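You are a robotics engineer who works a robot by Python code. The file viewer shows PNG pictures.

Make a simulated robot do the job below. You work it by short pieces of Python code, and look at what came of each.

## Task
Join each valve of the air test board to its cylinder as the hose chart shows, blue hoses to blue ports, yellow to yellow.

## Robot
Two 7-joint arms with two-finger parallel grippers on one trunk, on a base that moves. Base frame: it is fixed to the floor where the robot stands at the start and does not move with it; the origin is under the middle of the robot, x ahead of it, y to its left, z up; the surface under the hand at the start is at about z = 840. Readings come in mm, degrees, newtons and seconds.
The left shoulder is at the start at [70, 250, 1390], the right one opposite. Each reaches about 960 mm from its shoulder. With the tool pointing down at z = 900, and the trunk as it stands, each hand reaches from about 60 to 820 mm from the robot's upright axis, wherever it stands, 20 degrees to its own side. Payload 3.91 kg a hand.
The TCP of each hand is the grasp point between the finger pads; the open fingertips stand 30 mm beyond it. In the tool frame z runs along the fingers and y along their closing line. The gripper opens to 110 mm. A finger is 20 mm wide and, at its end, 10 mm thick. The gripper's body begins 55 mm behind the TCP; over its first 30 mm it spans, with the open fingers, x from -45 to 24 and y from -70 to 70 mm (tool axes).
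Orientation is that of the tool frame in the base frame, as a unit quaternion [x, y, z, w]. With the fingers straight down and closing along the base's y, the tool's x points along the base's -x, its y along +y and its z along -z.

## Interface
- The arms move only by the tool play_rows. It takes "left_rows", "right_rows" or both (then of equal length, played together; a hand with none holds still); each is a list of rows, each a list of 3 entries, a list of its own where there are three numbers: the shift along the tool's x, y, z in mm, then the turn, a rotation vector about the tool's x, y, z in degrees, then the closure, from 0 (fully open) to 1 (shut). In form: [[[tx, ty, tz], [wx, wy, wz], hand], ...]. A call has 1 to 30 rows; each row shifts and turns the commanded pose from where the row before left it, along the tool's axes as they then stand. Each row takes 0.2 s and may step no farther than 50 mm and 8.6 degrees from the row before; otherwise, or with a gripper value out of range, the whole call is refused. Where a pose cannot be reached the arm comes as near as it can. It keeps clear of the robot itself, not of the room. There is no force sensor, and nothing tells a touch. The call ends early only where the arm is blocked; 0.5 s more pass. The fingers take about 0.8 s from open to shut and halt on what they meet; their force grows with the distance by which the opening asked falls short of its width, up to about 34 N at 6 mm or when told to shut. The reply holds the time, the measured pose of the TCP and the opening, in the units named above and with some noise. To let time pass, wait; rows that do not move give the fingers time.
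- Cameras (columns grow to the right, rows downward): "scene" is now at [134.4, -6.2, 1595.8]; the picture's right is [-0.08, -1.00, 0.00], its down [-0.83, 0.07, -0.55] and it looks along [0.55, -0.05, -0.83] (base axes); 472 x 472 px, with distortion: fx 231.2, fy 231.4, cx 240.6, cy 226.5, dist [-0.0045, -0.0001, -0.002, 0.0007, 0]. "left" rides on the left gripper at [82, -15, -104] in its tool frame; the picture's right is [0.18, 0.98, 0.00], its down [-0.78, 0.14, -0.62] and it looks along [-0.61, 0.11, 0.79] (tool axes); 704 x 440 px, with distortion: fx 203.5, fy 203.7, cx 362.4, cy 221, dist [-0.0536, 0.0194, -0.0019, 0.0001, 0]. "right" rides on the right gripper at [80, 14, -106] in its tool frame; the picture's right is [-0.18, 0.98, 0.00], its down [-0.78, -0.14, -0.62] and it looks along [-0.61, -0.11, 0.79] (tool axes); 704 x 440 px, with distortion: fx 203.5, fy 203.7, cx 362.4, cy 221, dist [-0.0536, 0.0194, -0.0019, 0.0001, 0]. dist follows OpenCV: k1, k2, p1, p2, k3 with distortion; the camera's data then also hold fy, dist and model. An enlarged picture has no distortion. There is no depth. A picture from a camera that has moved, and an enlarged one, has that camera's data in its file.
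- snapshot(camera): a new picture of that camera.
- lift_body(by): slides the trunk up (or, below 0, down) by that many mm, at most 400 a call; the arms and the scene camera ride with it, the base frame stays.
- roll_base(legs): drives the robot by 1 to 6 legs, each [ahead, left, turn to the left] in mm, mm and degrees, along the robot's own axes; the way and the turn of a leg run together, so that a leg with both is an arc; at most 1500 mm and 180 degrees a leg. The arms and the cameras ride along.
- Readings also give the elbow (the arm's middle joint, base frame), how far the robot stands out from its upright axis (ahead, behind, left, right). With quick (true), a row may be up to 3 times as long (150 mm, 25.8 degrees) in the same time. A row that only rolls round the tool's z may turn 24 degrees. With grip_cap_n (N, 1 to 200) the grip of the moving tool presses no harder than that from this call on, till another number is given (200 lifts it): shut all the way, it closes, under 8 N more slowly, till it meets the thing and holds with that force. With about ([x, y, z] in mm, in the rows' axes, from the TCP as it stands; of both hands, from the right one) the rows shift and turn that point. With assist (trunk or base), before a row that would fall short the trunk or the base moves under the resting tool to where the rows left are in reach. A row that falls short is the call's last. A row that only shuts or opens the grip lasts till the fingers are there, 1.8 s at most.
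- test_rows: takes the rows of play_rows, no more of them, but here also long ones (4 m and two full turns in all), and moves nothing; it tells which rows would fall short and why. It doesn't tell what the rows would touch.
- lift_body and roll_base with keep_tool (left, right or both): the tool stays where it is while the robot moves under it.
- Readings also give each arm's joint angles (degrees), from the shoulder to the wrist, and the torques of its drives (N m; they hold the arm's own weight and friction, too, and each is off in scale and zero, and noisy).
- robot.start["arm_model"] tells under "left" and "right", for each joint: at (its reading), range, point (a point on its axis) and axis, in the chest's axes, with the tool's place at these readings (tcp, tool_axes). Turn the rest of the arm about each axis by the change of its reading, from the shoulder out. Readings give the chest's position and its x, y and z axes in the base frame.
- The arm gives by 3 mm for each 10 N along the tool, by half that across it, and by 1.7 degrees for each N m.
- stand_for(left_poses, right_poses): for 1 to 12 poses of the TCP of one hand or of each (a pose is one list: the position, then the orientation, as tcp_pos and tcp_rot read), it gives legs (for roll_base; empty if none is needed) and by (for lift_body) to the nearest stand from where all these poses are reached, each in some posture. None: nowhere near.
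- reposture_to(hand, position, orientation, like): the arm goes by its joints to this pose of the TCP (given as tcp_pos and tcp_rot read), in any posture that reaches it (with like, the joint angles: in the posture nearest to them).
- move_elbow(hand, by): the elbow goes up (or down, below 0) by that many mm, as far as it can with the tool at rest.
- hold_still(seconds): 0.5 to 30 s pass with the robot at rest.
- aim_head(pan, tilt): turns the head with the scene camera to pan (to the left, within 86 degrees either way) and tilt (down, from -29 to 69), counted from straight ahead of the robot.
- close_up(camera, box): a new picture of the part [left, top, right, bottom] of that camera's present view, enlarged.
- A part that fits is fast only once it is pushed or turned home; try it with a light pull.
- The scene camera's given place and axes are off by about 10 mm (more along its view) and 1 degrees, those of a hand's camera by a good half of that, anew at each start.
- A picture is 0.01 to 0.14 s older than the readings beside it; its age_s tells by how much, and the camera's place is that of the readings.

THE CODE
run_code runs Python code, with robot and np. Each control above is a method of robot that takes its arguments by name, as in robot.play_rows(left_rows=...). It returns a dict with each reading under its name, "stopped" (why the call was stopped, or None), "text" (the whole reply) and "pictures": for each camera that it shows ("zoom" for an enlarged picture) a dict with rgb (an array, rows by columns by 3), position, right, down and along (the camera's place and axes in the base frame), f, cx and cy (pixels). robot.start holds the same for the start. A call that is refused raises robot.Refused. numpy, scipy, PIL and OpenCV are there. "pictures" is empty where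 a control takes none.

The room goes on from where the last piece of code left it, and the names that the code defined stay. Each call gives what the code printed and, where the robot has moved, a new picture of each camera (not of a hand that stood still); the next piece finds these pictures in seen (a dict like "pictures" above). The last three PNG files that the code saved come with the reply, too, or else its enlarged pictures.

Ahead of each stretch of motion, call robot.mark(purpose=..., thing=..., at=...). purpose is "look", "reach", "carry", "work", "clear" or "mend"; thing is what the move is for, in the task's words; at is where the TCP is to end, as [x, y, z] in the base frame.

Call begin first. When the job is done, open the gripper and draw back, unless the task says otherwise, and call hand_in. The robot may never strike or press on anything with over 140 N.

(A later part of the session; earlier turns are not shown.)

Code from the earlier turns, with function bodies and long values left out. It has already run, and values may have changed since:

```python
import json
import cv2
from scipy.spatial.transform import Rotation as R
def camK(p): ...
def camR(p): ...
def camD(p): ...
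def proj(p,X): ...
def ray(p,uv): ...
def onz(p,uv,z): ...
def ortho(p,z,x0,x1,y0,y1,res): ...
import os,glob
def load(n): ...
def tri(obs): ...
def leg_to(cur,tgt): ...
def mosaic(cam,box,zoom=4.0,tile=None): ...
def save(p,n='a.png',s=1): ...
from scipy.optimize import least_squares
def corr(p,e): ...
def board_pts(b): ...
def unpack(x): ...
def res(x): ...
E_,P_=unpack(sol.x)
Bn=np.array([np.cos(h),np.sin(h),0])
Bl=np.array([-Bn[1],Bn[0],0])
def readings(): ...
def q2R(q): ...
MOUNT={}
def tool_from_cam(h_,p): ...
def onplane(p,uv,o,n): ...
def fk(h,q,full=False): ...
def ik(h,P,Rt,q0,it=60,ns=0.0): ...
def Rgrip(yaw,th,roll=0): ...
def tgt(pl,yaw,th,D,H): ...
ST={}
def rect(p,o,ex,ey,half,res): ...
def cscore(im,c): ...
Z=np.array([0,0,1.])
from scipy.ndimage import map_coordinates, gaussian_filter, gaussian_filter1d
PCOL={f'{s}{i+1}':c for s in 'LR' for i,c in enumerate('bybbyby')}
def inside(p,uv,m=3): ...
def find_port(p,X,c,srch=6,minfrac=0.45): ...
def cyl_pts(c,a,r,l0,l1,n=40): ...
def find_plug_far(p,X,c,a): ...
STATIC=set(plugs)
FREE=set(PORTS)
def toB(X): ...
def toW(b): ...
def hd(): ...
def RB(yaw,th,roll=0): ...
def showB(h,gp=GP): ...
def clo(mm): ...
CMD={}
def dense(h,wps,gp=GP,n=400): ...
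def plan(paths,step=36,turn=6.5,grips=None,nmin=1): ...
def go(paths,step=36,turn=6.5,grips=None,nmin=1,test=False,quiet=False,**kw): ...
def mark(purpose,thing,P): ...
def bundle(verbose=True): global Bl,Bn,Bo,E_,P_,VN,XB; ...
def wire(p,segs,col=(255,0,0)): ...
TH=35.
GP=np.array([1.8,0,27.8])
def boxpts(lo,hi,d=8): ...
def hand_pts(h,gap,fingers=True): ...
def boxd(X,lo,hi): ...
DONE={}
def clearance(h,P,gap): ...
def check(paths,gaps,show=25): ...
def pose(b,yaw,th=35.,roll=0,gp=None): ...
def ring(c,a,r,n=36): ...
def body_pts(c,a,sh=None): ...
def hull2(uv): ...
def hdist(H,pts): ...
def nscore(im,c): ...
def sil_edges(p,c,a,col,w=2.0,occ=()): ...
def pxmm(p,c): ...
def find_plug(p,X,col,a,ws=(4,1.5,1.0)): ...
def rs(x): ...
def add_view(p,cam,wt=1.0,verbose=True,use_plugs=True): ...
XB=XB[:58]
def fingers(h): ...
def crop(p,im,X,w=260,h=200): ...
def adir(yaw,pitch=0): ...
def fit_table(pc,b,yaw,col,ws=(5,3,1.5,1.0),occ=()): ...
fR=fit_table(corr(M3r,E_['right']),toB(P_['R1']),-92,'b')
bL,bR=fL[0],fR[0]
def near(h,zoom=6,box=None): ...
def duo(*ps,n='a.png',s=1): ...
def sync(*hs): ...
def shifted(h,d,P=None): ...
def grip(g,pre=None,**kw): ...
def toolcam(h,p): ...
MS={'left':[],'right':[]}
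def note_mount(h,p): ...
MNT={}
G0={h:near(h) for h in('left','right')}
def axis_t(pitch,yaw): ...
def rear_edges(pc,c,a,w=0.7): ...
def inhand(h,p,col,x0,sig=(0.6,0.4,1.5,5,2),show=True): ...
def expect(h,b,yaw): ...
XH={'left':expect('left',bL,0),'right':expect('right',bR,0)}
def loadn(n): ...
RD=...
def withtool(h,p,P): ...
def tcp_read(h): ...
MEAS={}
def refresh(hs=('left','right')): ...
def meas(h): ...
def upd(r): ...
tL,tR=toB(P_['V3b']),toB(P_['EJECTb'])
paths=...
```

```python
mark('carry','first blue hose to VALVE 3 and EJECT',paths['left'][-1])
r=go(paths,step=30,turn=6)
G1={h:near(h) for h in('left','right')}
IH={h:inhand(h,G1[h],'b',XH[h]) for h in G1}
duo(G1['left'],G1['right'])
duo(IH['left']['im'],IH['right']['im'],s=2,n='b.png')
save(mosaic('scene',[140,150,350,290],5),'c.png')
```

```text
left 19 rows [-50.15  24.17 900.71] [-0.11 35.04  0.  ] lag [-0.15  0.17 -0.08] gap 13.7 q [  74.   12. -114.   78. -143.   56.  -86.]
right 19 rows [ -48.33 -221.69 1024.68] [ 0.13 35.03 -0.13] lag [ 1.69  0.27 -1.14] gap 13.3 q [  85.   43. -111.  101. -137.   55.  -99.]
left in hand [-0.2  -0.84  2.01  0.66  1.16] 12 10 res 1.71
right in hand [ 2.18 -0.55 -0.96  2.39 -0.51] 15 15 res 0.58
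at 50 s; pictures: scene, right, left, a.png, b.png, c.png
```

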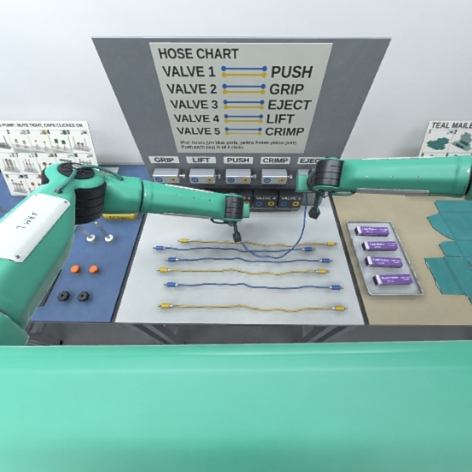

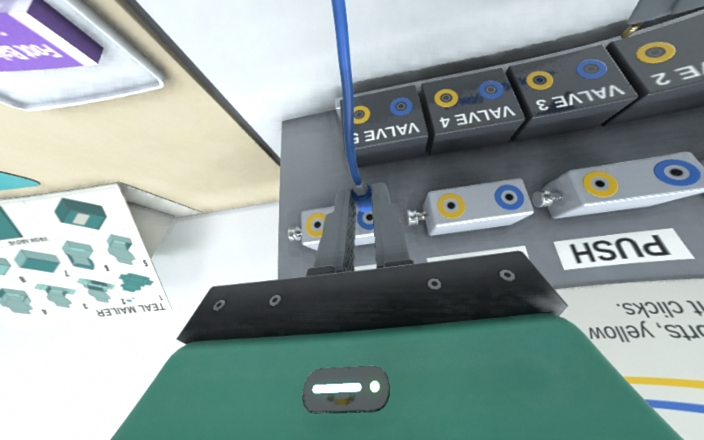

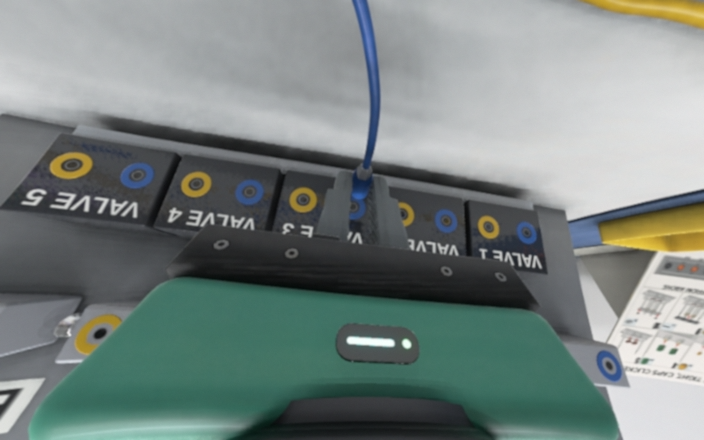

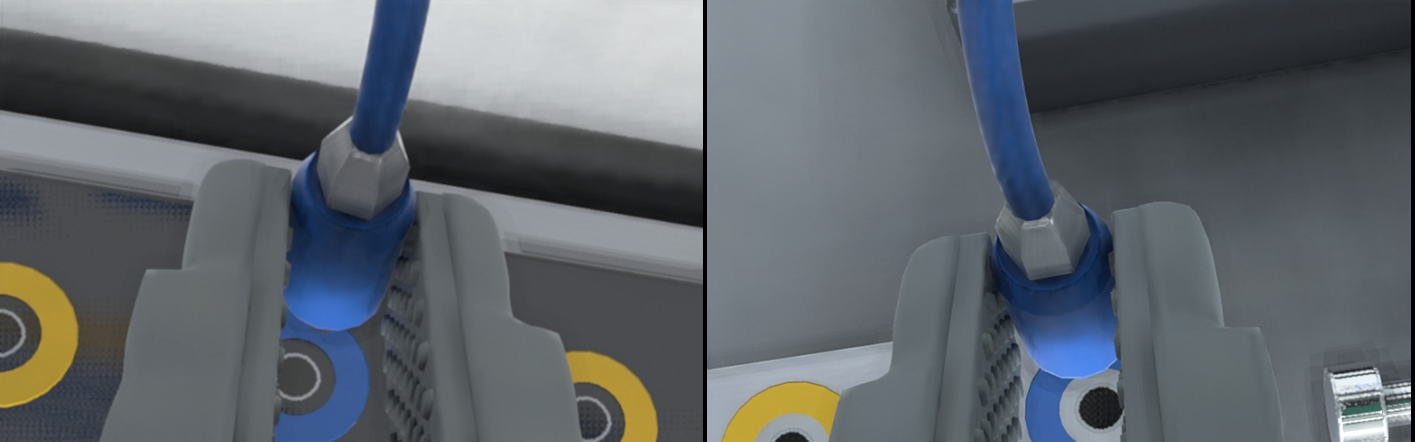

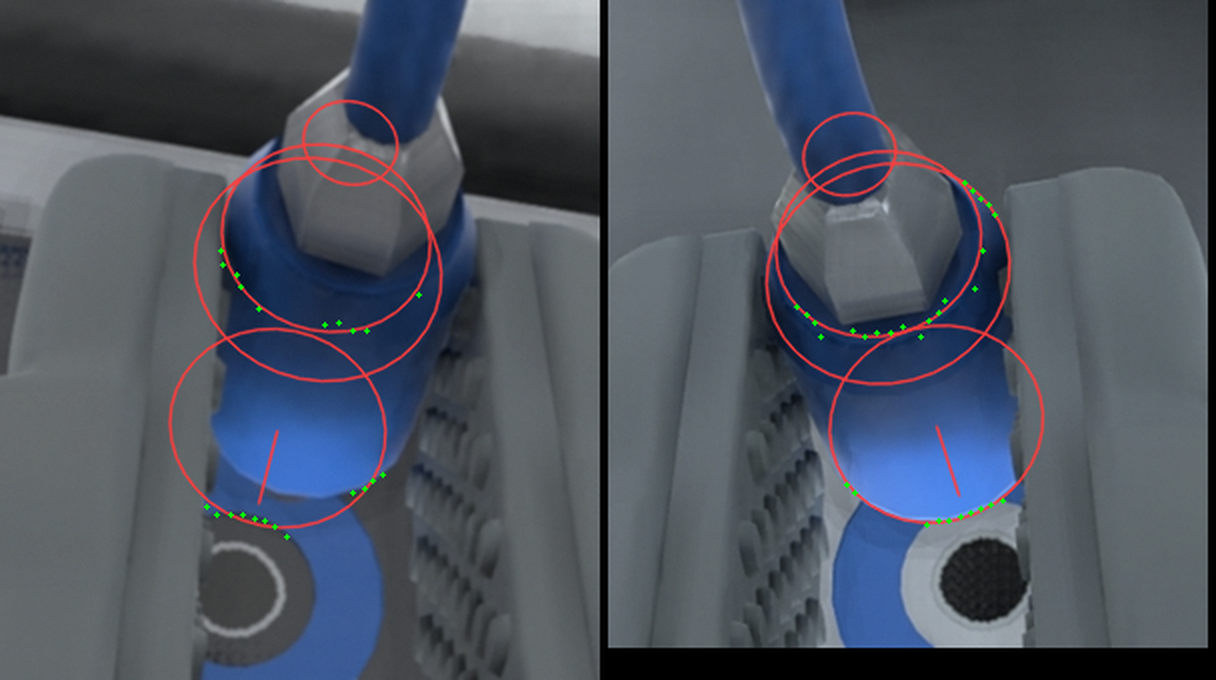

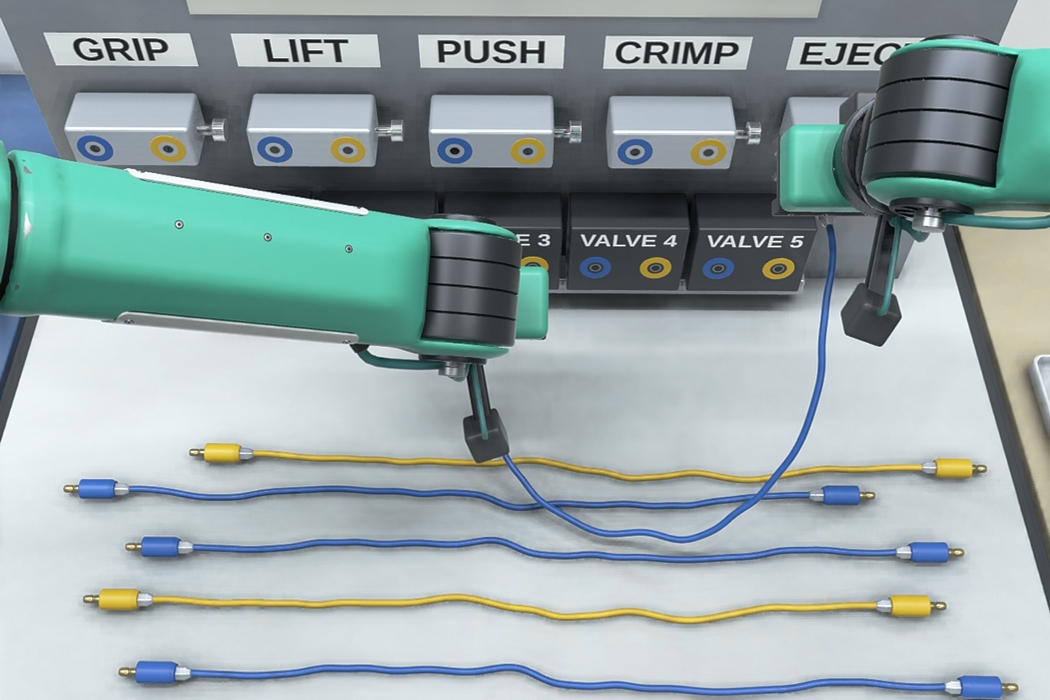

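```python
UP=np.array([-np.sin(np.radians(TH)),0,-np.cos(np.radians(TH))]);EY=np.array([0,1.,0]);A0=axis_t(0,0)
def mkplug(x): return GP+A0*x[0]+EY*x[1]+UP*x[2],axis_t(-x[3],x[4])
def ringU(c,a,r,an):
    e1=UP-a*(UP@a);e1/=np.linalg.norm(e1);e2=np.cross(a,e1);an=np.radians(an)
    return c+r*(np.outer(np.cos(an),e1)+np.outer(np.sin(an),e2))
RC=5.25
def hexbase(c,a,roll,rc): return ringU(c-a*13,a,rc,roll+np.arange(6)*60.)
def inhand(h,p,col,x0,start=None,sig=(0.5,1.0,1.5,5,2),ws=(1.5,0.8,0.5)):
    pc=toolcam(h,p);x=np.array(x0 if start is None else start,float)[:5];x0=np.array(x0,float)[:5]
    F=cv2.GaussianBlur(pc['rgb'].astype(np.float32),(0,0),0.9);g=ST[h+'_finger_gap']/2+0.1
    occ=[hull2(proj(pc,boxpts([-10,g if s>0 else -g-10,-20],[10,g+10 if s>0 else -g,30],50)+[0,x[1],0])) for s in(1,-1)]
    samp=lambda uv:np.stack([map_coordinates(F[...,i],[uv[:,1],uv[:,0]],order=1) for i in range(3)],1)
    roll=None
    for w in ws:
        c,a=mkplug(x);sc=pxmm(pc,c);E=[];E2=[];cf=proj(pc,c+a*12.5)[0];H=hull2(proj(pc,body_pts(c,a)))
        for Q in proj(pc,ringU(c+a*12.6,a,7.1,np.arange(-70,71,3.5))):
            if min(hdist(o,Q[None])[0] for o in occ)<0.7*sc or hdist(H,Q[None])[0]<-0.3*sc: continue
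            n=(Q-cf)/np.linalg.norm(Q-cf);ts=np.arange(-w*sc,w*sc,0.25);v=samp(Q+np.outer(ts,n))
            d=np.linalg.norm(np.gradient(gaussian_filter1d(v,2,axis=0),axis=0),axis=1)
            pk=[k for k in range(2,len(ts)-2) if d[k]>=d[k-1] and d[k]>d[k+1] and d[k]>max(1.2,0.3*d.max())]
            if pk: E.append(Q+n*ts[pk[0]])
        cr=c-a*13;ch=0 if col=='b' else 2
        for X in ringU(cr,a,4.9,np.arange(-84,85,4.)):
            ts=np.arange(-w*.6-.45,w*.6+.45,0.03);uv=proj(pc,X+np.outer(ts,(X-cr)/4.9));v=samp(uv)
            s_=np.log(v[:,ch]+12)-0.5*np.log(v[:,2-ch]+12);d=-np.gradient(gaussian_filter1d(s_,2));k=d.argmax()
            if 2<k<len(ts)-3 and d[k]>0.008: E2.append(uv[k])
        E=np.array(E).reshape(-1,2);E2=np.array(E2).reshape(-1,2)
        def f(y):
            c,a=mkplug(y)
            return np.concatenate([hdist(hull2(proj(pc,body_pts(c,a))),E)/sc/0.1,hdist(hull2(proj(pc,hexbase(c,a,y[5],y[6]))),E2)/sc/0.1,(y[:5]-x0)/sig,[(y[6]-RC)/0.05]])
        sos=[least_squares(f,np.r_[x,ro,RC],loss='cauchy',f_scale=1.5 if w<1 else 3) for ro in((0,15,30,45) if roll is None else (roll,))]
        so=min(sos,key=lambda s:s.cost);x=so.x[:5];roll=so.x[5]
    c,a=mkplug(x);cl=lambda v:np.vstack([v,v[:1]])
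    im=wire(pc,[cl(ring(c+a*12.45,a,7.22)),cl(hexbase(c,a,roll,so.x[6])),cl(ring(c-a*13,a,5.95)),[c+a*13,c+a*25.5]],(255,60,60))
    for e in np.vstack([E,E2]): cv2.circle(im,tuple(np.round(e).astype(int).tolist()),1,(0,255,0),-1)
    tip=c+a*25.5
    print(h,'in hand',x.round(2),'hex',so.x[5:].round(2),'n',len(E),len(E2),'res',np.median(np.abs(so.fun)).round(2),'tip side/up',np.round([(tip-GP)@EY,(tip-GP)@UP],2))
    return dict(x=x,c=c,a=a,tip=tip,im=crop(pc,im,c,110,140))
I0={h:inhand(h,G0[h],'b',XH[h],start=XH[h]+[0,0.8 if h=='left' else -0.6,0,0,0]) for h in G0}
IH={h:inhand(h,G1[h],'b',I0[h]['x']) for h in G1}
duo(I0['left']['im'],IH['left']['im'],I0['right']['im'],IH['right']['im'],s=1.7)
M4l=mosaic('left',[30,130,560,270],3);M4r=mosaic('right',[280,20,704,250],3)
STATIC-={'L1','R1'}
add_view(M4l,'left');add_view(M4r,'right');bundle();print(VN[-2:])
save(M4r,'b.png')
```

```text
left in hand [-0.06  0.93 -0.64  0.92  1.24] hex [39.1   5.12] n 28 43 res 0.28 tip side/up [ 1.48 -0.23]
right in hand [ 2.25 -0.62 -0.88  0.97 -0.28] hex [28.35  5.1 ] n 29 43 res 0.2 tip side/up [-0.74 -0.45]
left in hand [-0.05  0.91 -0.6   1.52  1.21] hex [39.44  5.08] n 28 43 res 0.31 tip side/up [1.45 0.07]
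right in hand [ 2.29 -0.69 -0.85  1.14 -0.56] hex [28.65  5.02] n 28 43 res 0.17 tip side/up [-0.94 -0.34]
left 10 V1b V1y V2b V2y V3b V3y V4b V4y V5b V5y
right 13 CRIMPb CRIMPy EJECTb EJECTy PUSHb PUSHy V2y V3b V3y V4b V4y V5b V5y
rms 0.28
scene [ 2.91  1.   -4.25  0.42  0.43  0.42] +- [1.14 1.59 0.88 0.13 0.12 0.11]
left [ 0.9  10.51  3.9  -0.05  0.37  0.15] +- [0.4  1.   0.53 0.09 0.08 0.07]
right [-0.61 -0.92  6.56  0.12 -0.13  0.05] +- [0.39 1.07 0.47 0.08 0.07 0.07]
board [ 686.55   36.85   16.8   900.43 1025.46   97.98   47.99  127.96   51.99    8.02   -0.08  848.22] 
  +- [0.3  0.34 0.05 1.02 0.98 0.05 0.05 0.06 0.06 0.07 0.15 1.13]
[[ 0.09 -0.01 -0.27  0.03 -0.07 -0.02]
 [ 0.35 -0.07  0.14 -0.07  0.01  0.07]]
at 50 s; pictures: a.png, b.png
```

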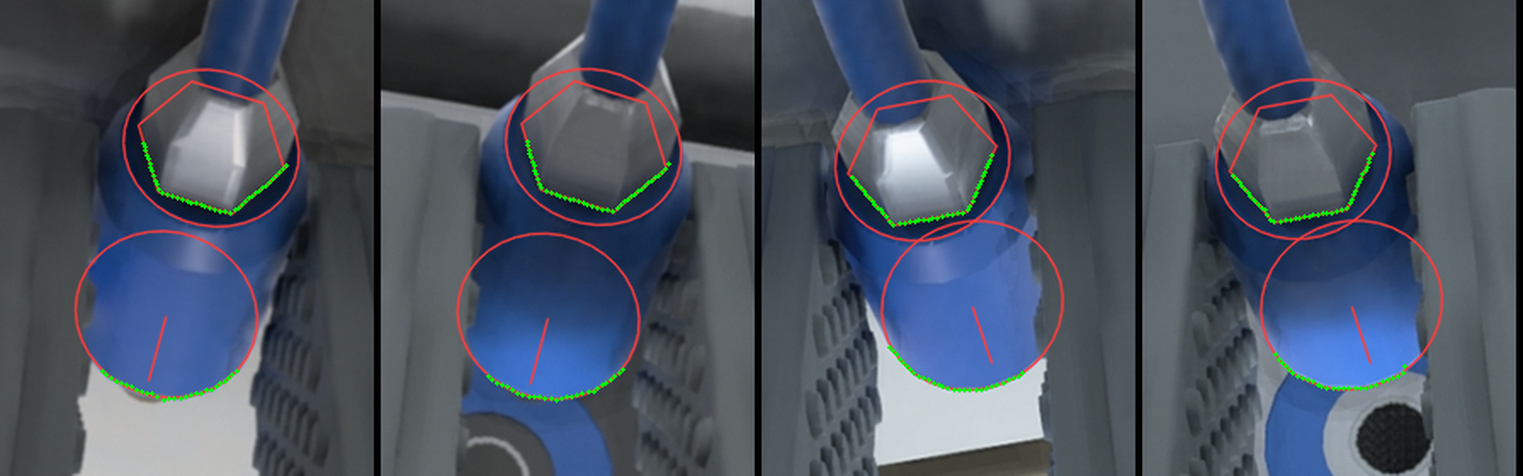

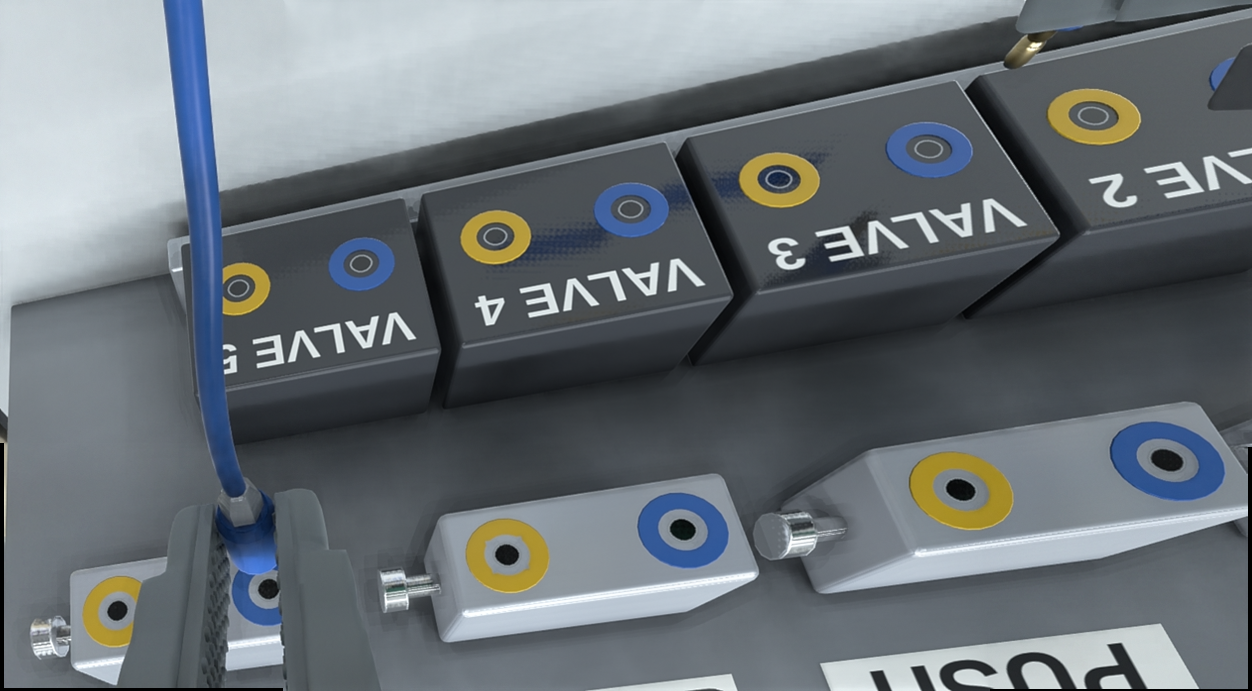

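```python
RC=5.05
def locate(h,p,sig=(.7,.7,.7,.15,.15,.15),quiet=False):
    pc=corr(p,E_[h]);K=[];UV=[];SG=[]
    for k in FREE:
        if (P_[k]-pc['position'])@pc['along']<25: continue
        f=find_port(pc,P_[k],k[-1],srch=4,minfrac=0.33)
        if f is not None: K.append(k);UV.append(proj(pc,f[0])[0]);SG.append(max(0.5,0.12*pxmm(pc,P_[k]))/min(1,f[1]/0.85)**2)
    e=np.zeros(6);rms=0
    if K:
        UV=np.array(UV);SG=np.array(SG)[:,None];X=np.array([P_[k] for k in K])
        so=least_squares(lambda e:np.r_[((proj(corr(p,E_[h]+e),X)-UV)/SG).ravel(),e/sig],e,loss='soft_l1');e=so.x;rms=np.sqrt(np.mean(so.fun[:-6]**2))
    pw=corr(p,E_[h]+e);pt=toolcam(h,p);Rt=R.from_matrix(camR(pw).T@camR(pt)).as_matrix();t=pw['position']-Rt@pt['position']
    if not quiet: print(h,'ports',' '.join(sorted(K)),'corr',e.round(2),'rms',round(rms,2))
    return (t,Rt),pw
def tipB(P,I,port):
    t,Rt=P;a=(Rt@I['a'])@np.array([Bn,Bl,Z]).T
    return toB(t+Rt@I['tip'])-toB(P_[port]),np.degrees([np.arctan2(a[1],a[0]),np.arcsin(a[2])])
LOC={};PW={}
for h,p,k in(('left',M4l,'V3b'),('right',M4r,'EJECTb')):
    IH[h]=inhand(h,G1[h],'b',I0[h]['x']);LOC[h],PW[h]=locate(h,p);print('  tip',*tipB(LOC[h],IH[h],k))
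zz=mosaic('right',[590,0,704,70],6);pw=dict(zz);pw.update({k:PW['right'][k] for k in('position','right','down','along')})
t,Rt=LOC['left'];c=t+Rt@IH['left']['c'];a=Rt@IH['left']['a']
im=wire(pw,[ring(c+a*s,a,q) for s,q in((13,7.2),(22.6,2.9))]+[[c+a*13,c+a*25.5]])
save(crop(pw,im,c+a*15,200,120),'a.png',2.5)
```

```text
left in hand [-0.11  0.35 -0.22  1.5   1.3 ] hex [39.49  5.06] n 29 43 res 0.26 tip side/up [0.93 0.45]
left ports V1b V1y V2b V2y V3b V3y V4b V4y V5b V5y corr [ 0.11 -0.03 -0.28  0.02 -0.07 -0.02] rms 0.06
  tip [-25.47   1.35   0.75] [1.15 1.53]
right in hand [ 2.4  -0.43 -0.14  1.15 -0.55] hex [28.67  5.02] n 28 43 res 0.21 tip side/up [-0.68  0.37]
right ports CRIMPb CRIMPy EJECTb EJECTy PUSHb PUSHy V2y V3b V3y V4b V4y V5b V5y corr [ 0.35 -0.08  0.12 -0.07  0.01  0.07] rms 0.11
  tip [-20.48   0.42  -0.25] [-0.42  1.26]
at 50 s; pictures: a.png
```

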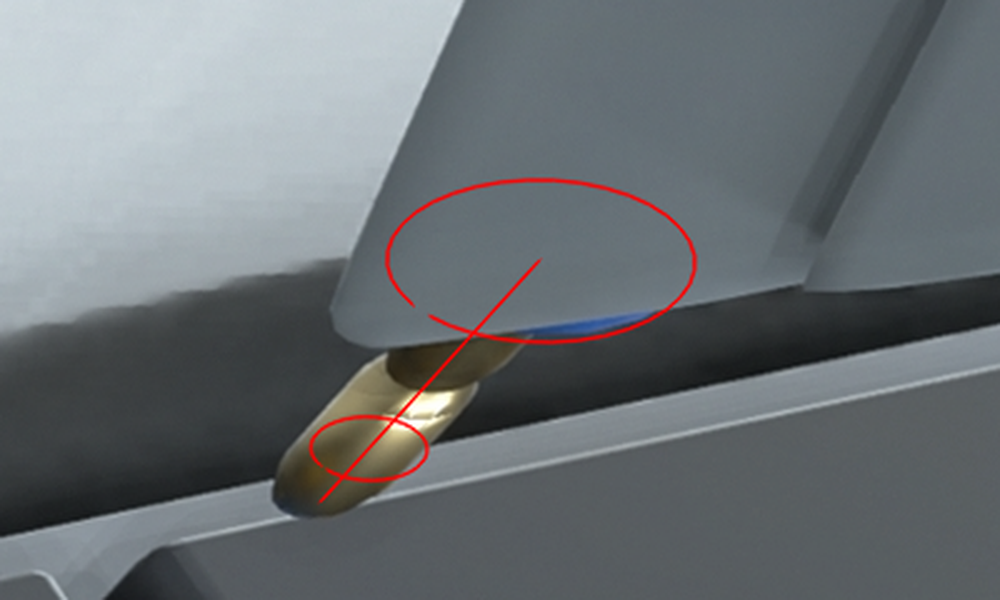

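```python
PB=0.6  # pitch bias of the in-hand fit
def aim(I,port,depth,roll=0,off=(0,0)):
    """tool pose with the stem's tip 'depth' mm inside the port, plug square to the board"""
    x=I['x'];Rt=RB(0,TH,0);a=Rt@axis_t(-(x[3]-PB),x[4])
    v=np.cross(a,Bn);Rt=R.from_rotvec(Bn*np.radians(roll)).as_matrix()@R.from_rotvec(v/np.linalg.norm(v)*np.arcsin(np.linalg.norm(v))).as_matrix()@Rt
    return P_[port]+Bn*depth+Bl*off[0]+Z*off[1]-Rt@I['tip'],Rt
TG={'left':'V3b','right':'EJECTb'};COL='b'
for h in TG: CMD[h]=LOC[h]
mark('work','plug first blue hose into VALVE 3 and EJECT',aim(IH['left'],'V3b',12.5))
r=go({h:[aim(IH[h],TG[h],-3)] for h in TG},step=9)
BOX={'left':[120,120,600,250],'right':[170,60,620,260]}
def survey(hs,n='a.png'):
    ims=[]
    for h in hs:
        G1[h]=near(h);IH[h]=inhand(h,G1[h],COL,IH[h]['x'],ws=(1.0,0.5));m=mosaic(h,BOX[h],3);LOC[h],PW[h]=locate(h,m)
        d,an=tipB(LOC[h],IH[h],TG[h]);print('  ',TG[h],'tip',d.round(2),'yaw/pitch',an.round(2),'| cmd tip',tipB(CMD[h],IH[h],TG[h])[0].round(2));ims.append(G1[h])
    duo(*ims,n=n)
survey(TG)
```

```text
left 5 rows [-28.98  23.84 900.91] [-1.08 33.86  0.02] lag [-0.59  0.2   0.53] gap 13.7 q [  74.   11. -114.   73. -139.   52.  -91.]
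right 5 rows [ -30.5  -220.38 1026.85] [ 0.66 34.42 -0.  ] lag [0.48 1.13 1.49] gap 13.3 q [  86.   42. -111.   97. -134.   53. -103.]
left in hand [-0.21  0.28 -0.14  1.66  0.98] hex [39.23  5.06] n 28 43 res 0.19 tip side/up [0.71 0.6 ]
left ports V1b V1y V2b V2y V3b V3y V4b V4y V5b corr [ 0.42 -0.42 -0.    0.07 -0.05  0.01] rms 0.12
   V3b tip [-3.95  0.26 -0.04] yaw/pitch [-0.16  0.46] | cmd tip [-3.1  -0.21  0.15]
right in hand [ 2.43 -0.43 -0.14  1.21 -0.5 ] hex [28.66  5.02] n 28 43 res 0.21 tip side/up [-0.65  0.4 ]
right ports CRIMPb CRIMPy EJECTy PUSHy V3y V4b V4y V5b V5y corr [-1.14 -0.95 -0.3  -0.02 -0.03  0.03] rms 0.16
   EJECTb tip [-3.2   0.16  0.63] yaw/pitch [0.12 0.64] | cmd tip [-2.97  0.03  0.03]
at 51 s; pictures: scene, right, left, a.png
```

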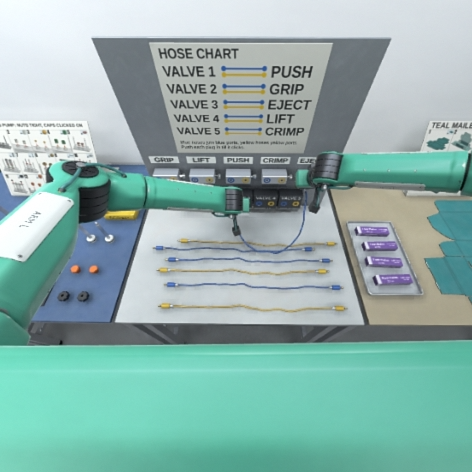

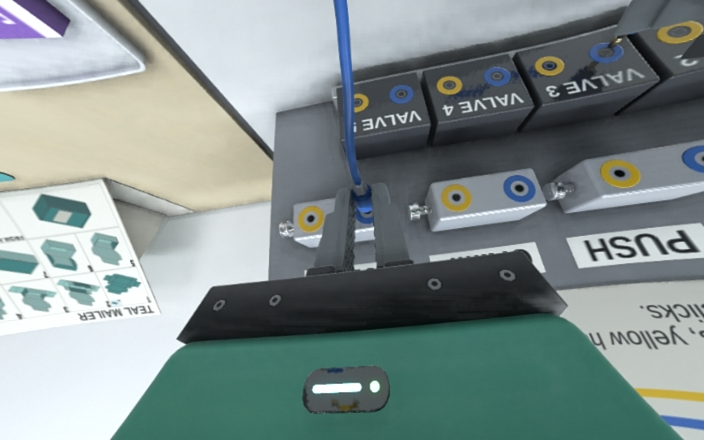

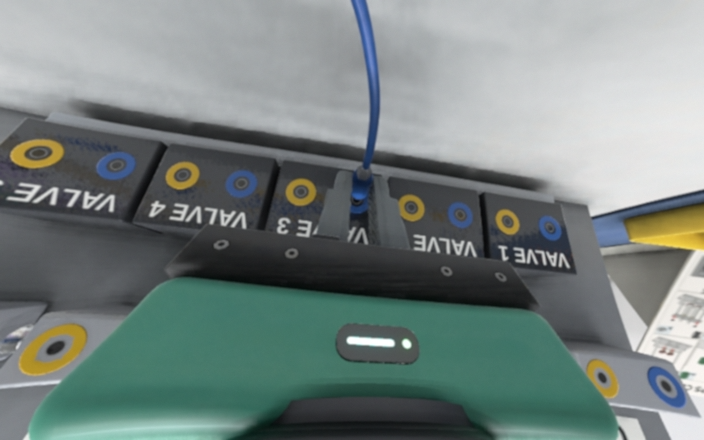

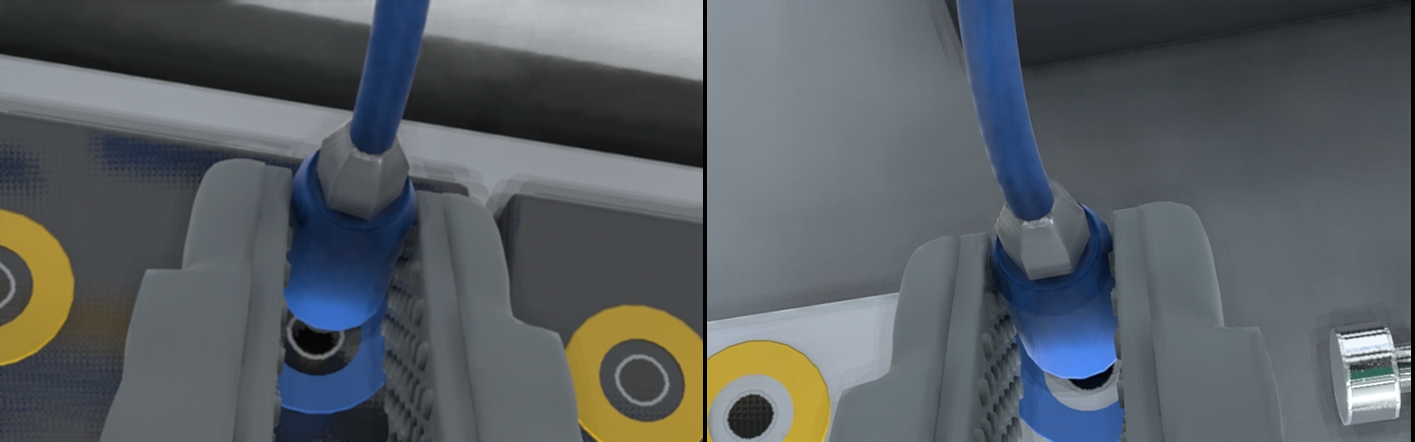

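```python
tq0={h:np.array(ST[h+'_joint torques']) for h in TG}
def force(h,t0):
    cA=np.array(ST['chest axes']).T;p,Rq,pts,axs=fk(h,ST[h+'_joint angles'],True);p=p+Rq@GP
    J=np.cross(axs,(p-pts)/1000);dt=np.array(ST[h+'_joint torques'])-t0;w=1/np.array([.6,.5,.4,.5,.08,.08,.1])
    F=np.linalg.lstsq(J*w[:,None],dt*w,rcond=None)[0];return (cA@F)@np.array([Bn,Bl,Z]).T
r=go({'left':[aim(IH['left'],'V3b',16.5,off=(-0.2,0))],'right':[aim(IH['right'],'EJECTb',16,off=(-0.1,-0.4))]},step=4)
for h in TG: print(h,'force',force(h,tq0[h]),np.array(ST[h+'_joint torques'])-tq0[h])
survey(TG)
save(mosaic('right',[560,10,677,83],6),'b.png')
```

```text
left 7 rows [-16.42  24.91 900.56] [-0.93 33.22  0.12] lag [-7.63  1.4   0.25] gap 13.7 q [  74.   10. -113.   69. -136.   51.  -95.]
right 7 rows [ -19.29 -221.28 1025.41] [ 0.43 33.66 -0.09] lag [-7.28  0.33  0.46] gap 13.3 q [  86.   40. -111.   94. -131.   52. -106.]
left force [12.77 -1.98 -3.96] [ 3.79  0.36  1.62 -5.93 -1.3  -0.5  -0.19]
right force [ 9.39  2.48 -0.21] [ 3.88 -1.26  2.74 -3.16 -1.06 -0.99 -0.09]
left in hand [-0.25  0.27 -0.02  3.41  0.79] hex [-21.26   5.05] n 28 43 res 0.22 tip side/up [0.62 1.49]
left ports V1b V1y V2b V2y V3y V4b V4y corr [-0.71 -0.09  0.22  0.01 -0.14  0.  ] rms 0.04
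   V3b tip [9.13 0.01 0.76] yaw/pitch [-0.28  1.63] | cmd tip [16.45 -0.29  0.9 ]
right in hand [ 2.5  -0.45 -0.13  2.02 -0.41] hex [28.94  5.01] n 27 43 res 0.2 tip side/up [-0.63  0.77]
right ports CRIMPb CRIMPy EJECTy V4b V4y V5b V5y corr [-0.08  0.36  0.35 -0.05 -0.01  0.07] rms 0.06
   EJECTb tip [9.27 0.02 0.43] yaw/pitch [-0.01  0.74] | cmd tip [16.07 -0.08 -0.03]
at 53 s; pictures: scene, right, left, a.png, b.png
```

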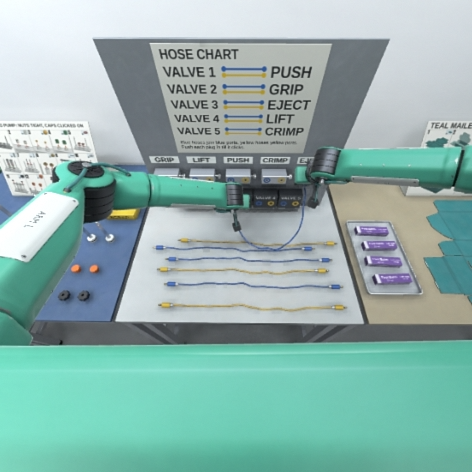

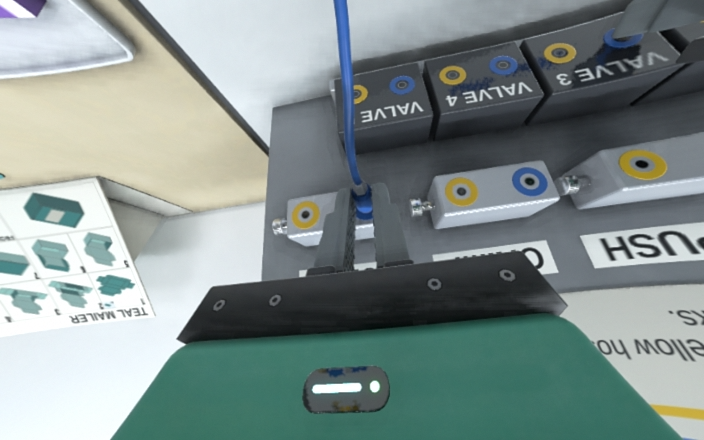

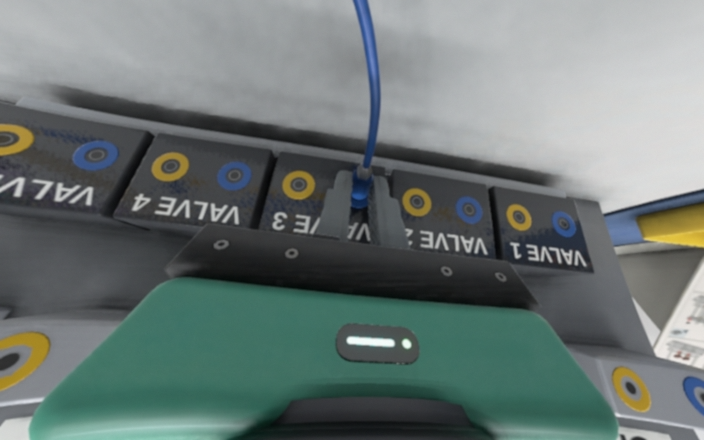

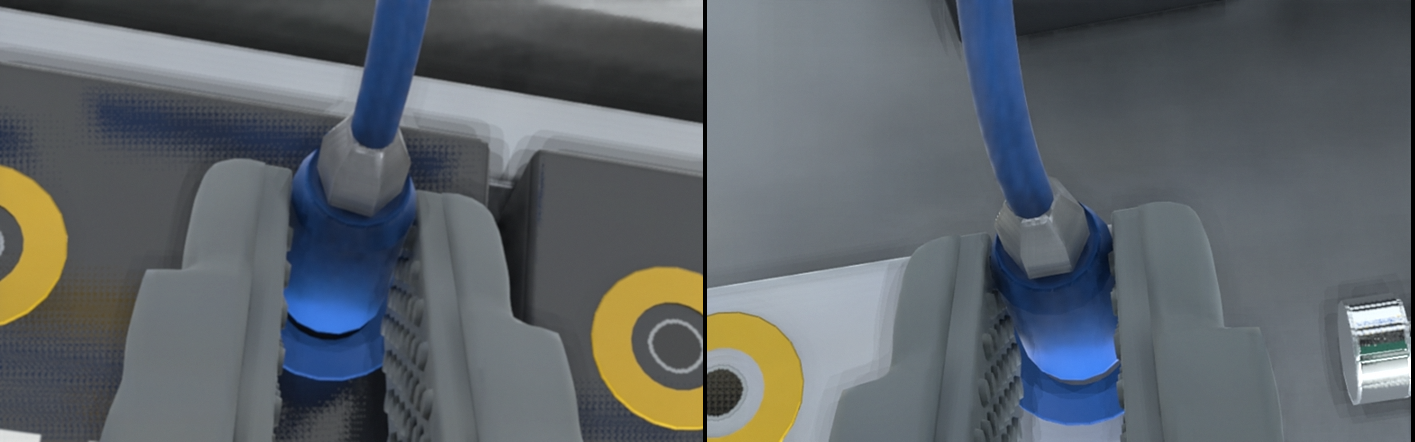

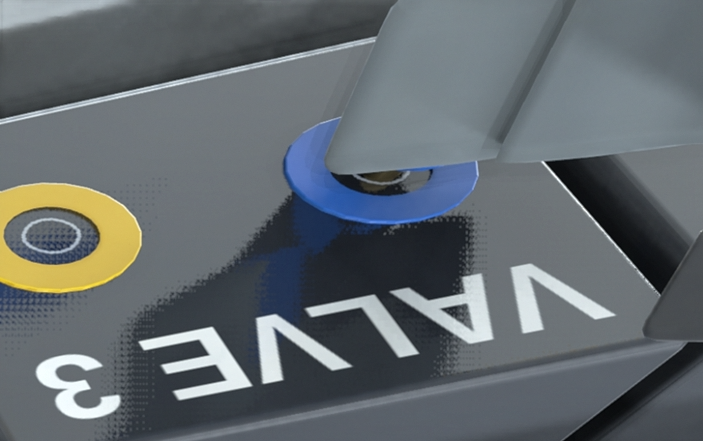

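```python
def pitched(h,d,dth):
    p,Rt=CMD[h];c=p+Rt@GP;Rn=R.from_rotvec(-Bl*np.radians(dth)).as_matrix()@Rt
    return c+np.asarray(d,float)@np.array([Bn,Bl,Z])-Rn@GP,Rn
print(Rgrip(0,36)[:,2],R.from_rotvec([0,-np.radians(1),0]).as_matrix()@Rgrip(0,35)[:,2])
r=go({h:[pitched(h,[6,0,0],0.6)] for h in TG},step=2.5)
for h in TG: print(h,'force',force(h,tq0[h]))
survey(TG)
save(mosaic('right',[560,10,677,83],6),'b.png')
```

```text
[ 0.59  0.   -0.81] [ 0.59  0.   -0.81]
left 4 rows [-11.57  24.55 900.12] [-0.95 33.16  0.16] lag [-8.78  1.04 -0.18] gap 13.7 q [  74.    9. -113.   68. -136.   50.  -96.]
right 4 rows [ -15.03 -221.6  1026.9 ] [ 0.14 33.86 -0.13] lag [-9.02  0.01  1.94] gap 13.3 q [  86.   40. -111.   92. -131.   52. -106.]
left force [16.11 -3.28 -4.67]
right force [14.62  1.97  1.5 ]
left in hand [-0.35  0.32 -0.14  2.8   0.96] hex [38.89  5.06] n 28 43 res 0.2 tip side/up [0.75 1.1 ]
left ports V1b V1y V2b V2y V3y V4b V4y corr [-0.59  0.08 -0.58 -0.01 -0.04  0.04] rms 0.06
   V3b tip [13.17  0.16  0.34] yaw/pitch [-0.04  0.97] | cmd tip [22.34 -0.16  0.77]
right in hand [ 2.54 -0.48 -0.27  1.79 -0.39] hex [28.72  5.02] n 28 43 res 0.22 tip side/up [-0.66  0.53]
right ports CRIMPb CRIMPy EJECTy V4b V4y V5b V5y corr [-0.05 -1.16  0.74 -0.02  0.06  0.05] rms 0.22
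   EJECTb tip [13.47 -0.05  0.16] yaw/pitch [-0.21  0.68] | cmd tip [22.1  -0.11  0.03]
at 54 s; pictures: scene, right, left, a.png, b.png
```

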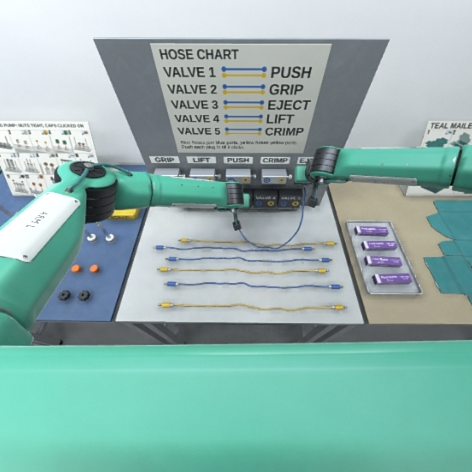

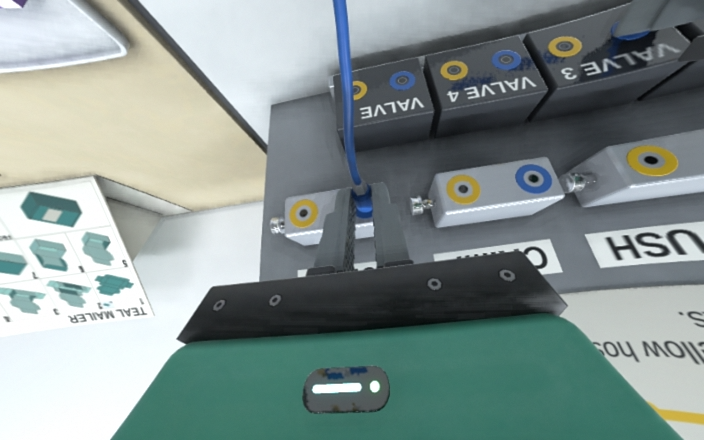

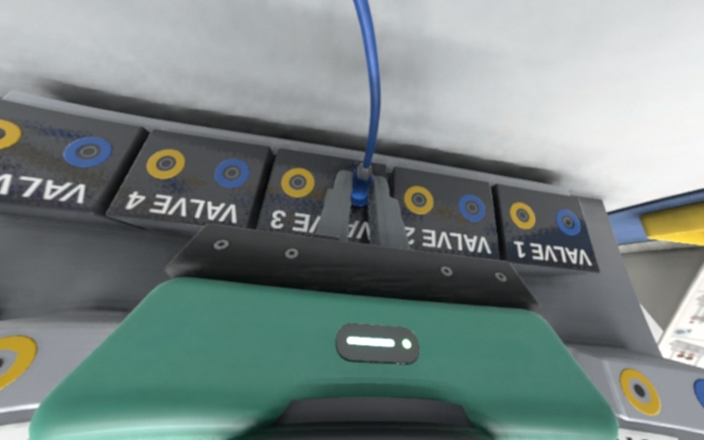

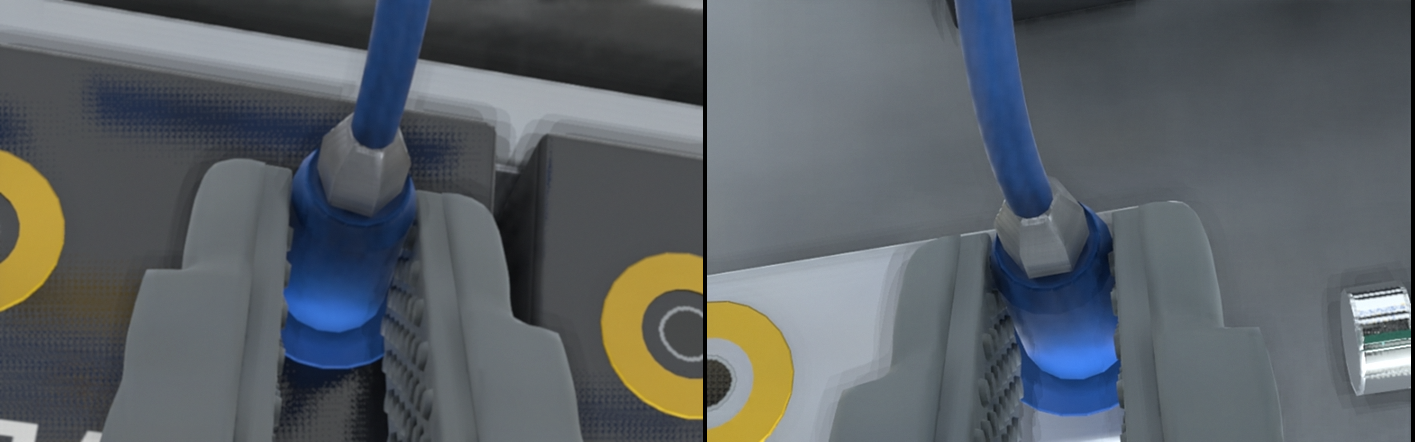

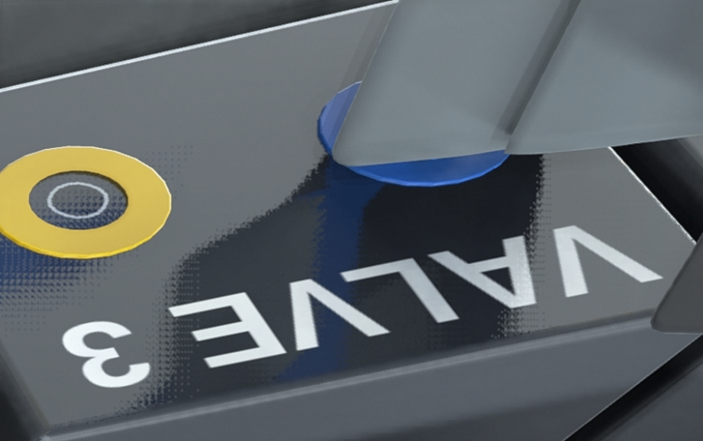

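```python
mark('work','light pull on the first blue hose',pitched('left',[-12.5,0,0],0))
r=go({h:[pitched(h,[-12.8,0,0],-0.9)] for h in TG},step=5)
for h in TG: print(h,'force',force(h,tq0[h]))
survey(TG)
```

```text
left 4 rows [-12.18  23.97 900.29] [-0.72 33.71 -0.14] lag [ 3.41  0.46 -0.02] gap 13.7 q [  74.   10. -113.   70. -138.   51.  -93.]
right 4 rows [ -14.46 -221.67 1026.27] [ 0.12 34.54 -0.13] lag [ 4.35 -0.06  1.31] gap 13.0 q [  86.   41. -111.   95. -133.   52. -104.]
left force [-3.17 -0.34  0.32]
right force [-6.48  1.37  1.55]
left in hand [-0.39  0.3  -0.09  2.91  0.91] hex [-21.     5.05] n 28 43 res 0.23 tip side/up [0.7  1.21]
left ports V1b V1y V2b V2y V3y V4b V4y corr [-0.03  0.04  0.11  0.   -0.07  0.01] rms 0.05
   V3b tip [13.06  0.14  0.52] yaw/pitch [0.13 1.63] | cmd tip [ 9.51 -0.21  0.48]
right in hand [ 2.62 -0.41 -0.23  1.81 -0.26] hex [28.92  5.01] n 26 43 res 0.24 tip side/up [-0.52  0.58]
right ports CRIMPb CRIMPy EJECTy V4b V4y V5b V5y corr [-0.08 -0.78  0.04  0.06  0.04 -0.01] rms 0.13
   EJECTb tip [13.49 -0.03  0.25] yaw/pitch [-0.08  1.3 ] | cmd tip [ 9.39  0.03 -0.37]
at 55 s; pictures: scene, a.png
```

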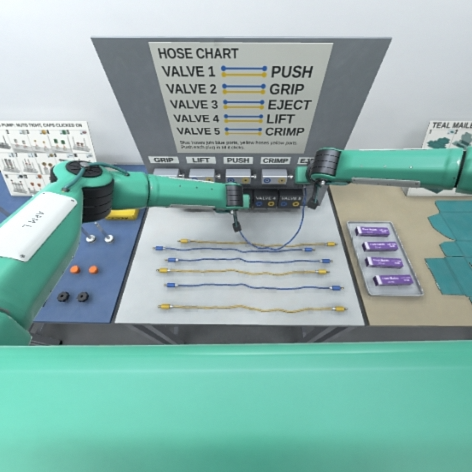

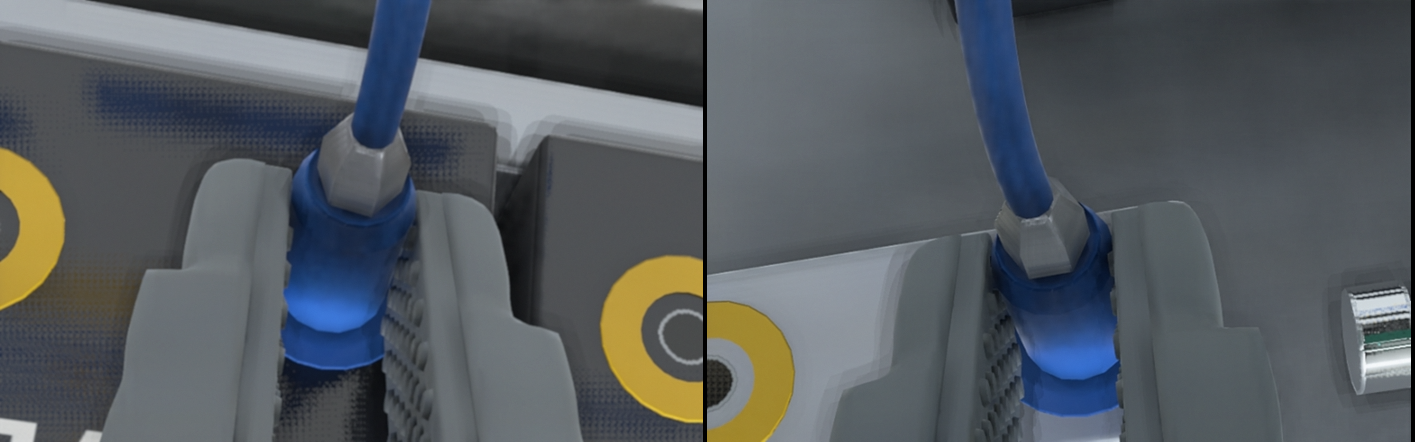

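```python
DONE['V3b']=1;DONE['EJECTb']=1;FREE-={'V3b','EJECTb'}
def top(n='a.png',box=[135,150,360,325],zoom=5.5,grid=True):
    m=mosaic('scene',box,zoom);pc=corr(m,E_['scene']);im=m['rgb'].copy()
    if grid:
        for U in range(-400,1,100):
            for v in range(-300,301,100):
                u=proj(pc,toW([U,v,XB[29]-5]))[0];cv2.drawMarker(im,tuple(np.round(u).astype(int).tolist()),(255,0,0),cv2.MARKER_CROSS,7,1)
    save(im,n);return pc
SC=top()
save(mosaic('right',[250,0,470,140],3),'b.png')
```

```text
at 55 s; pictures: a.png, b.png
```

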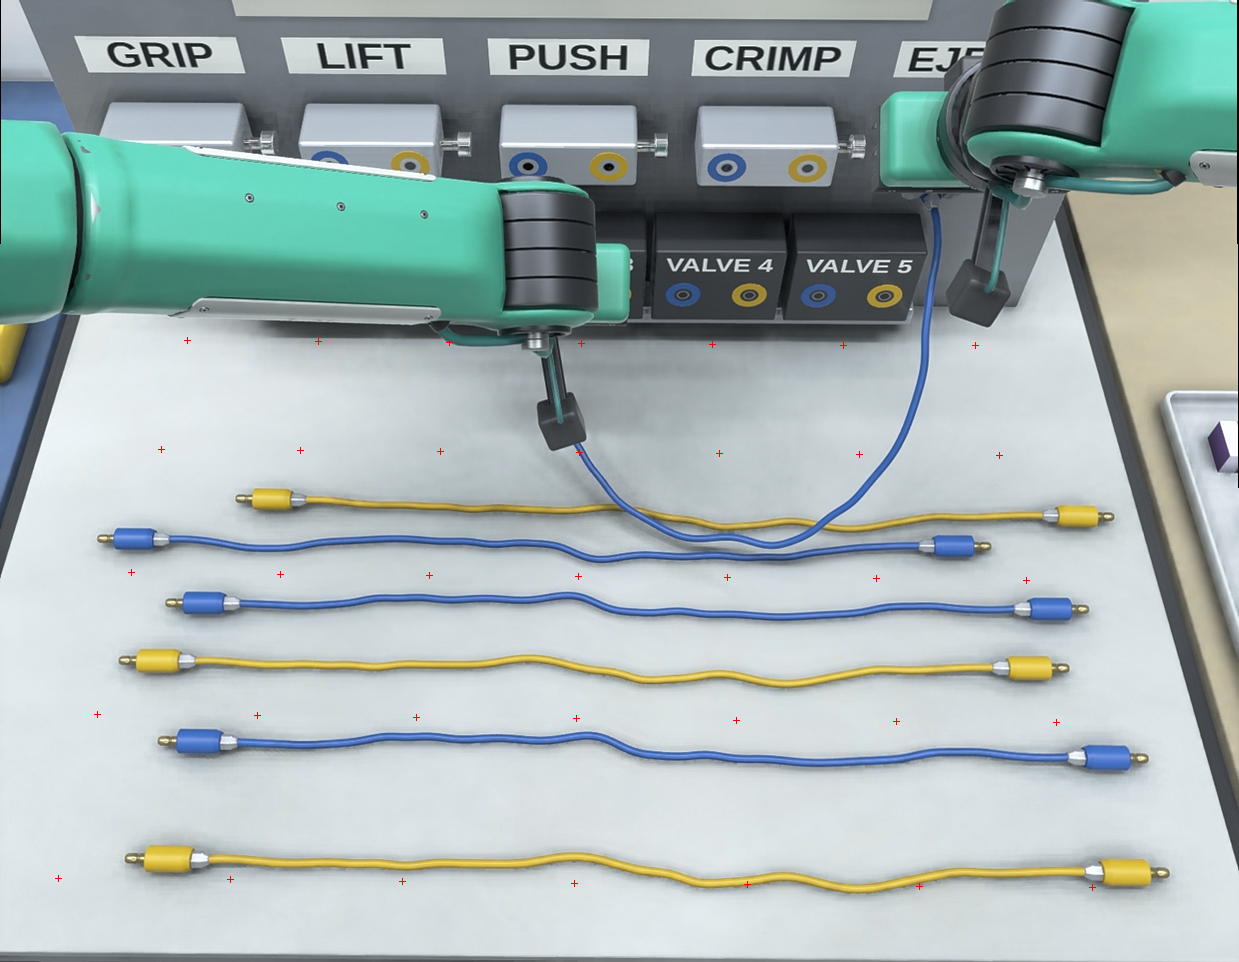

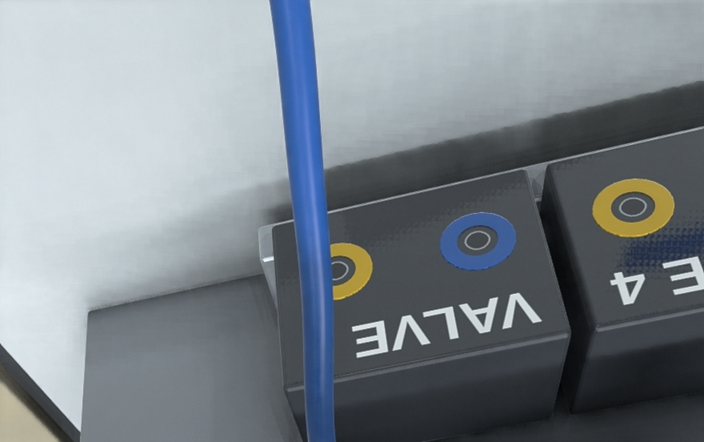

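```python
GP_PICK=np.array([-0.8,0,0.6])   # pick a little behind and above the nominal place
def plug_from(pc,k):
    b,yaw,n,res=fit_table(pc,toB(P_[k]),90 if k[0]=='L' else -90,PCOL[k]);print(k,b.round(1),round(yaw,1),n,round(res,2),'moved',(b-toB(P_[k])).round(1));return b,yaw
def up_tool(h,d):
    p,Rt=CMD[h];return p-Rt[:,2]*d,Rt
bL,yL=plug_from(SC,'L2');bR,yR=plug_from(SC,'R2')
mark('clear','first blue hose',up_tool('left',40))
r=grip({'left':clo(27),'right':clo(27)})
paths={'left':[up_tool('left',38),pose([-100,130,948],42),pose(bL+[0,-6,40],yL)],
       'right':[up_tool('right',38),pose([-110,-315,1025],-52),pose(bR+[0,6,40],yR)]}
check(paths,{'left':27,'right':27});go(paths,test=True)
```

```text
L2 [-144.4  212.3  848.2] 88.9 71 0.06 moved [-0.3  0.1  0. ]
R2 [-152.8 -341.7  848.2] -90.8 70 0.04 moved [-0.2 -0.1  0. ]
left [-15.99  23.55 902.08] [-0.79 33.26 -0.14] gap 26.3 None
right [ -18.99 -221.89 1026.56] [ 0.69 33.93 -0.03] gap 27.0 None
clear {('left', 'valves'): (4.1, 0.0), ('left', 'cyl'): (22.9, 0.0), ('left', 'V3b'): (4.8, 0.0), ('right', 'cyl'): (7.6, 0.0), ('right', 'EJECTb'): (5.1, 0.02)} hands 141
left 17 every row is in reach
right 17 every row is in reach
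at 56 s; pictures: scene, right, left
```

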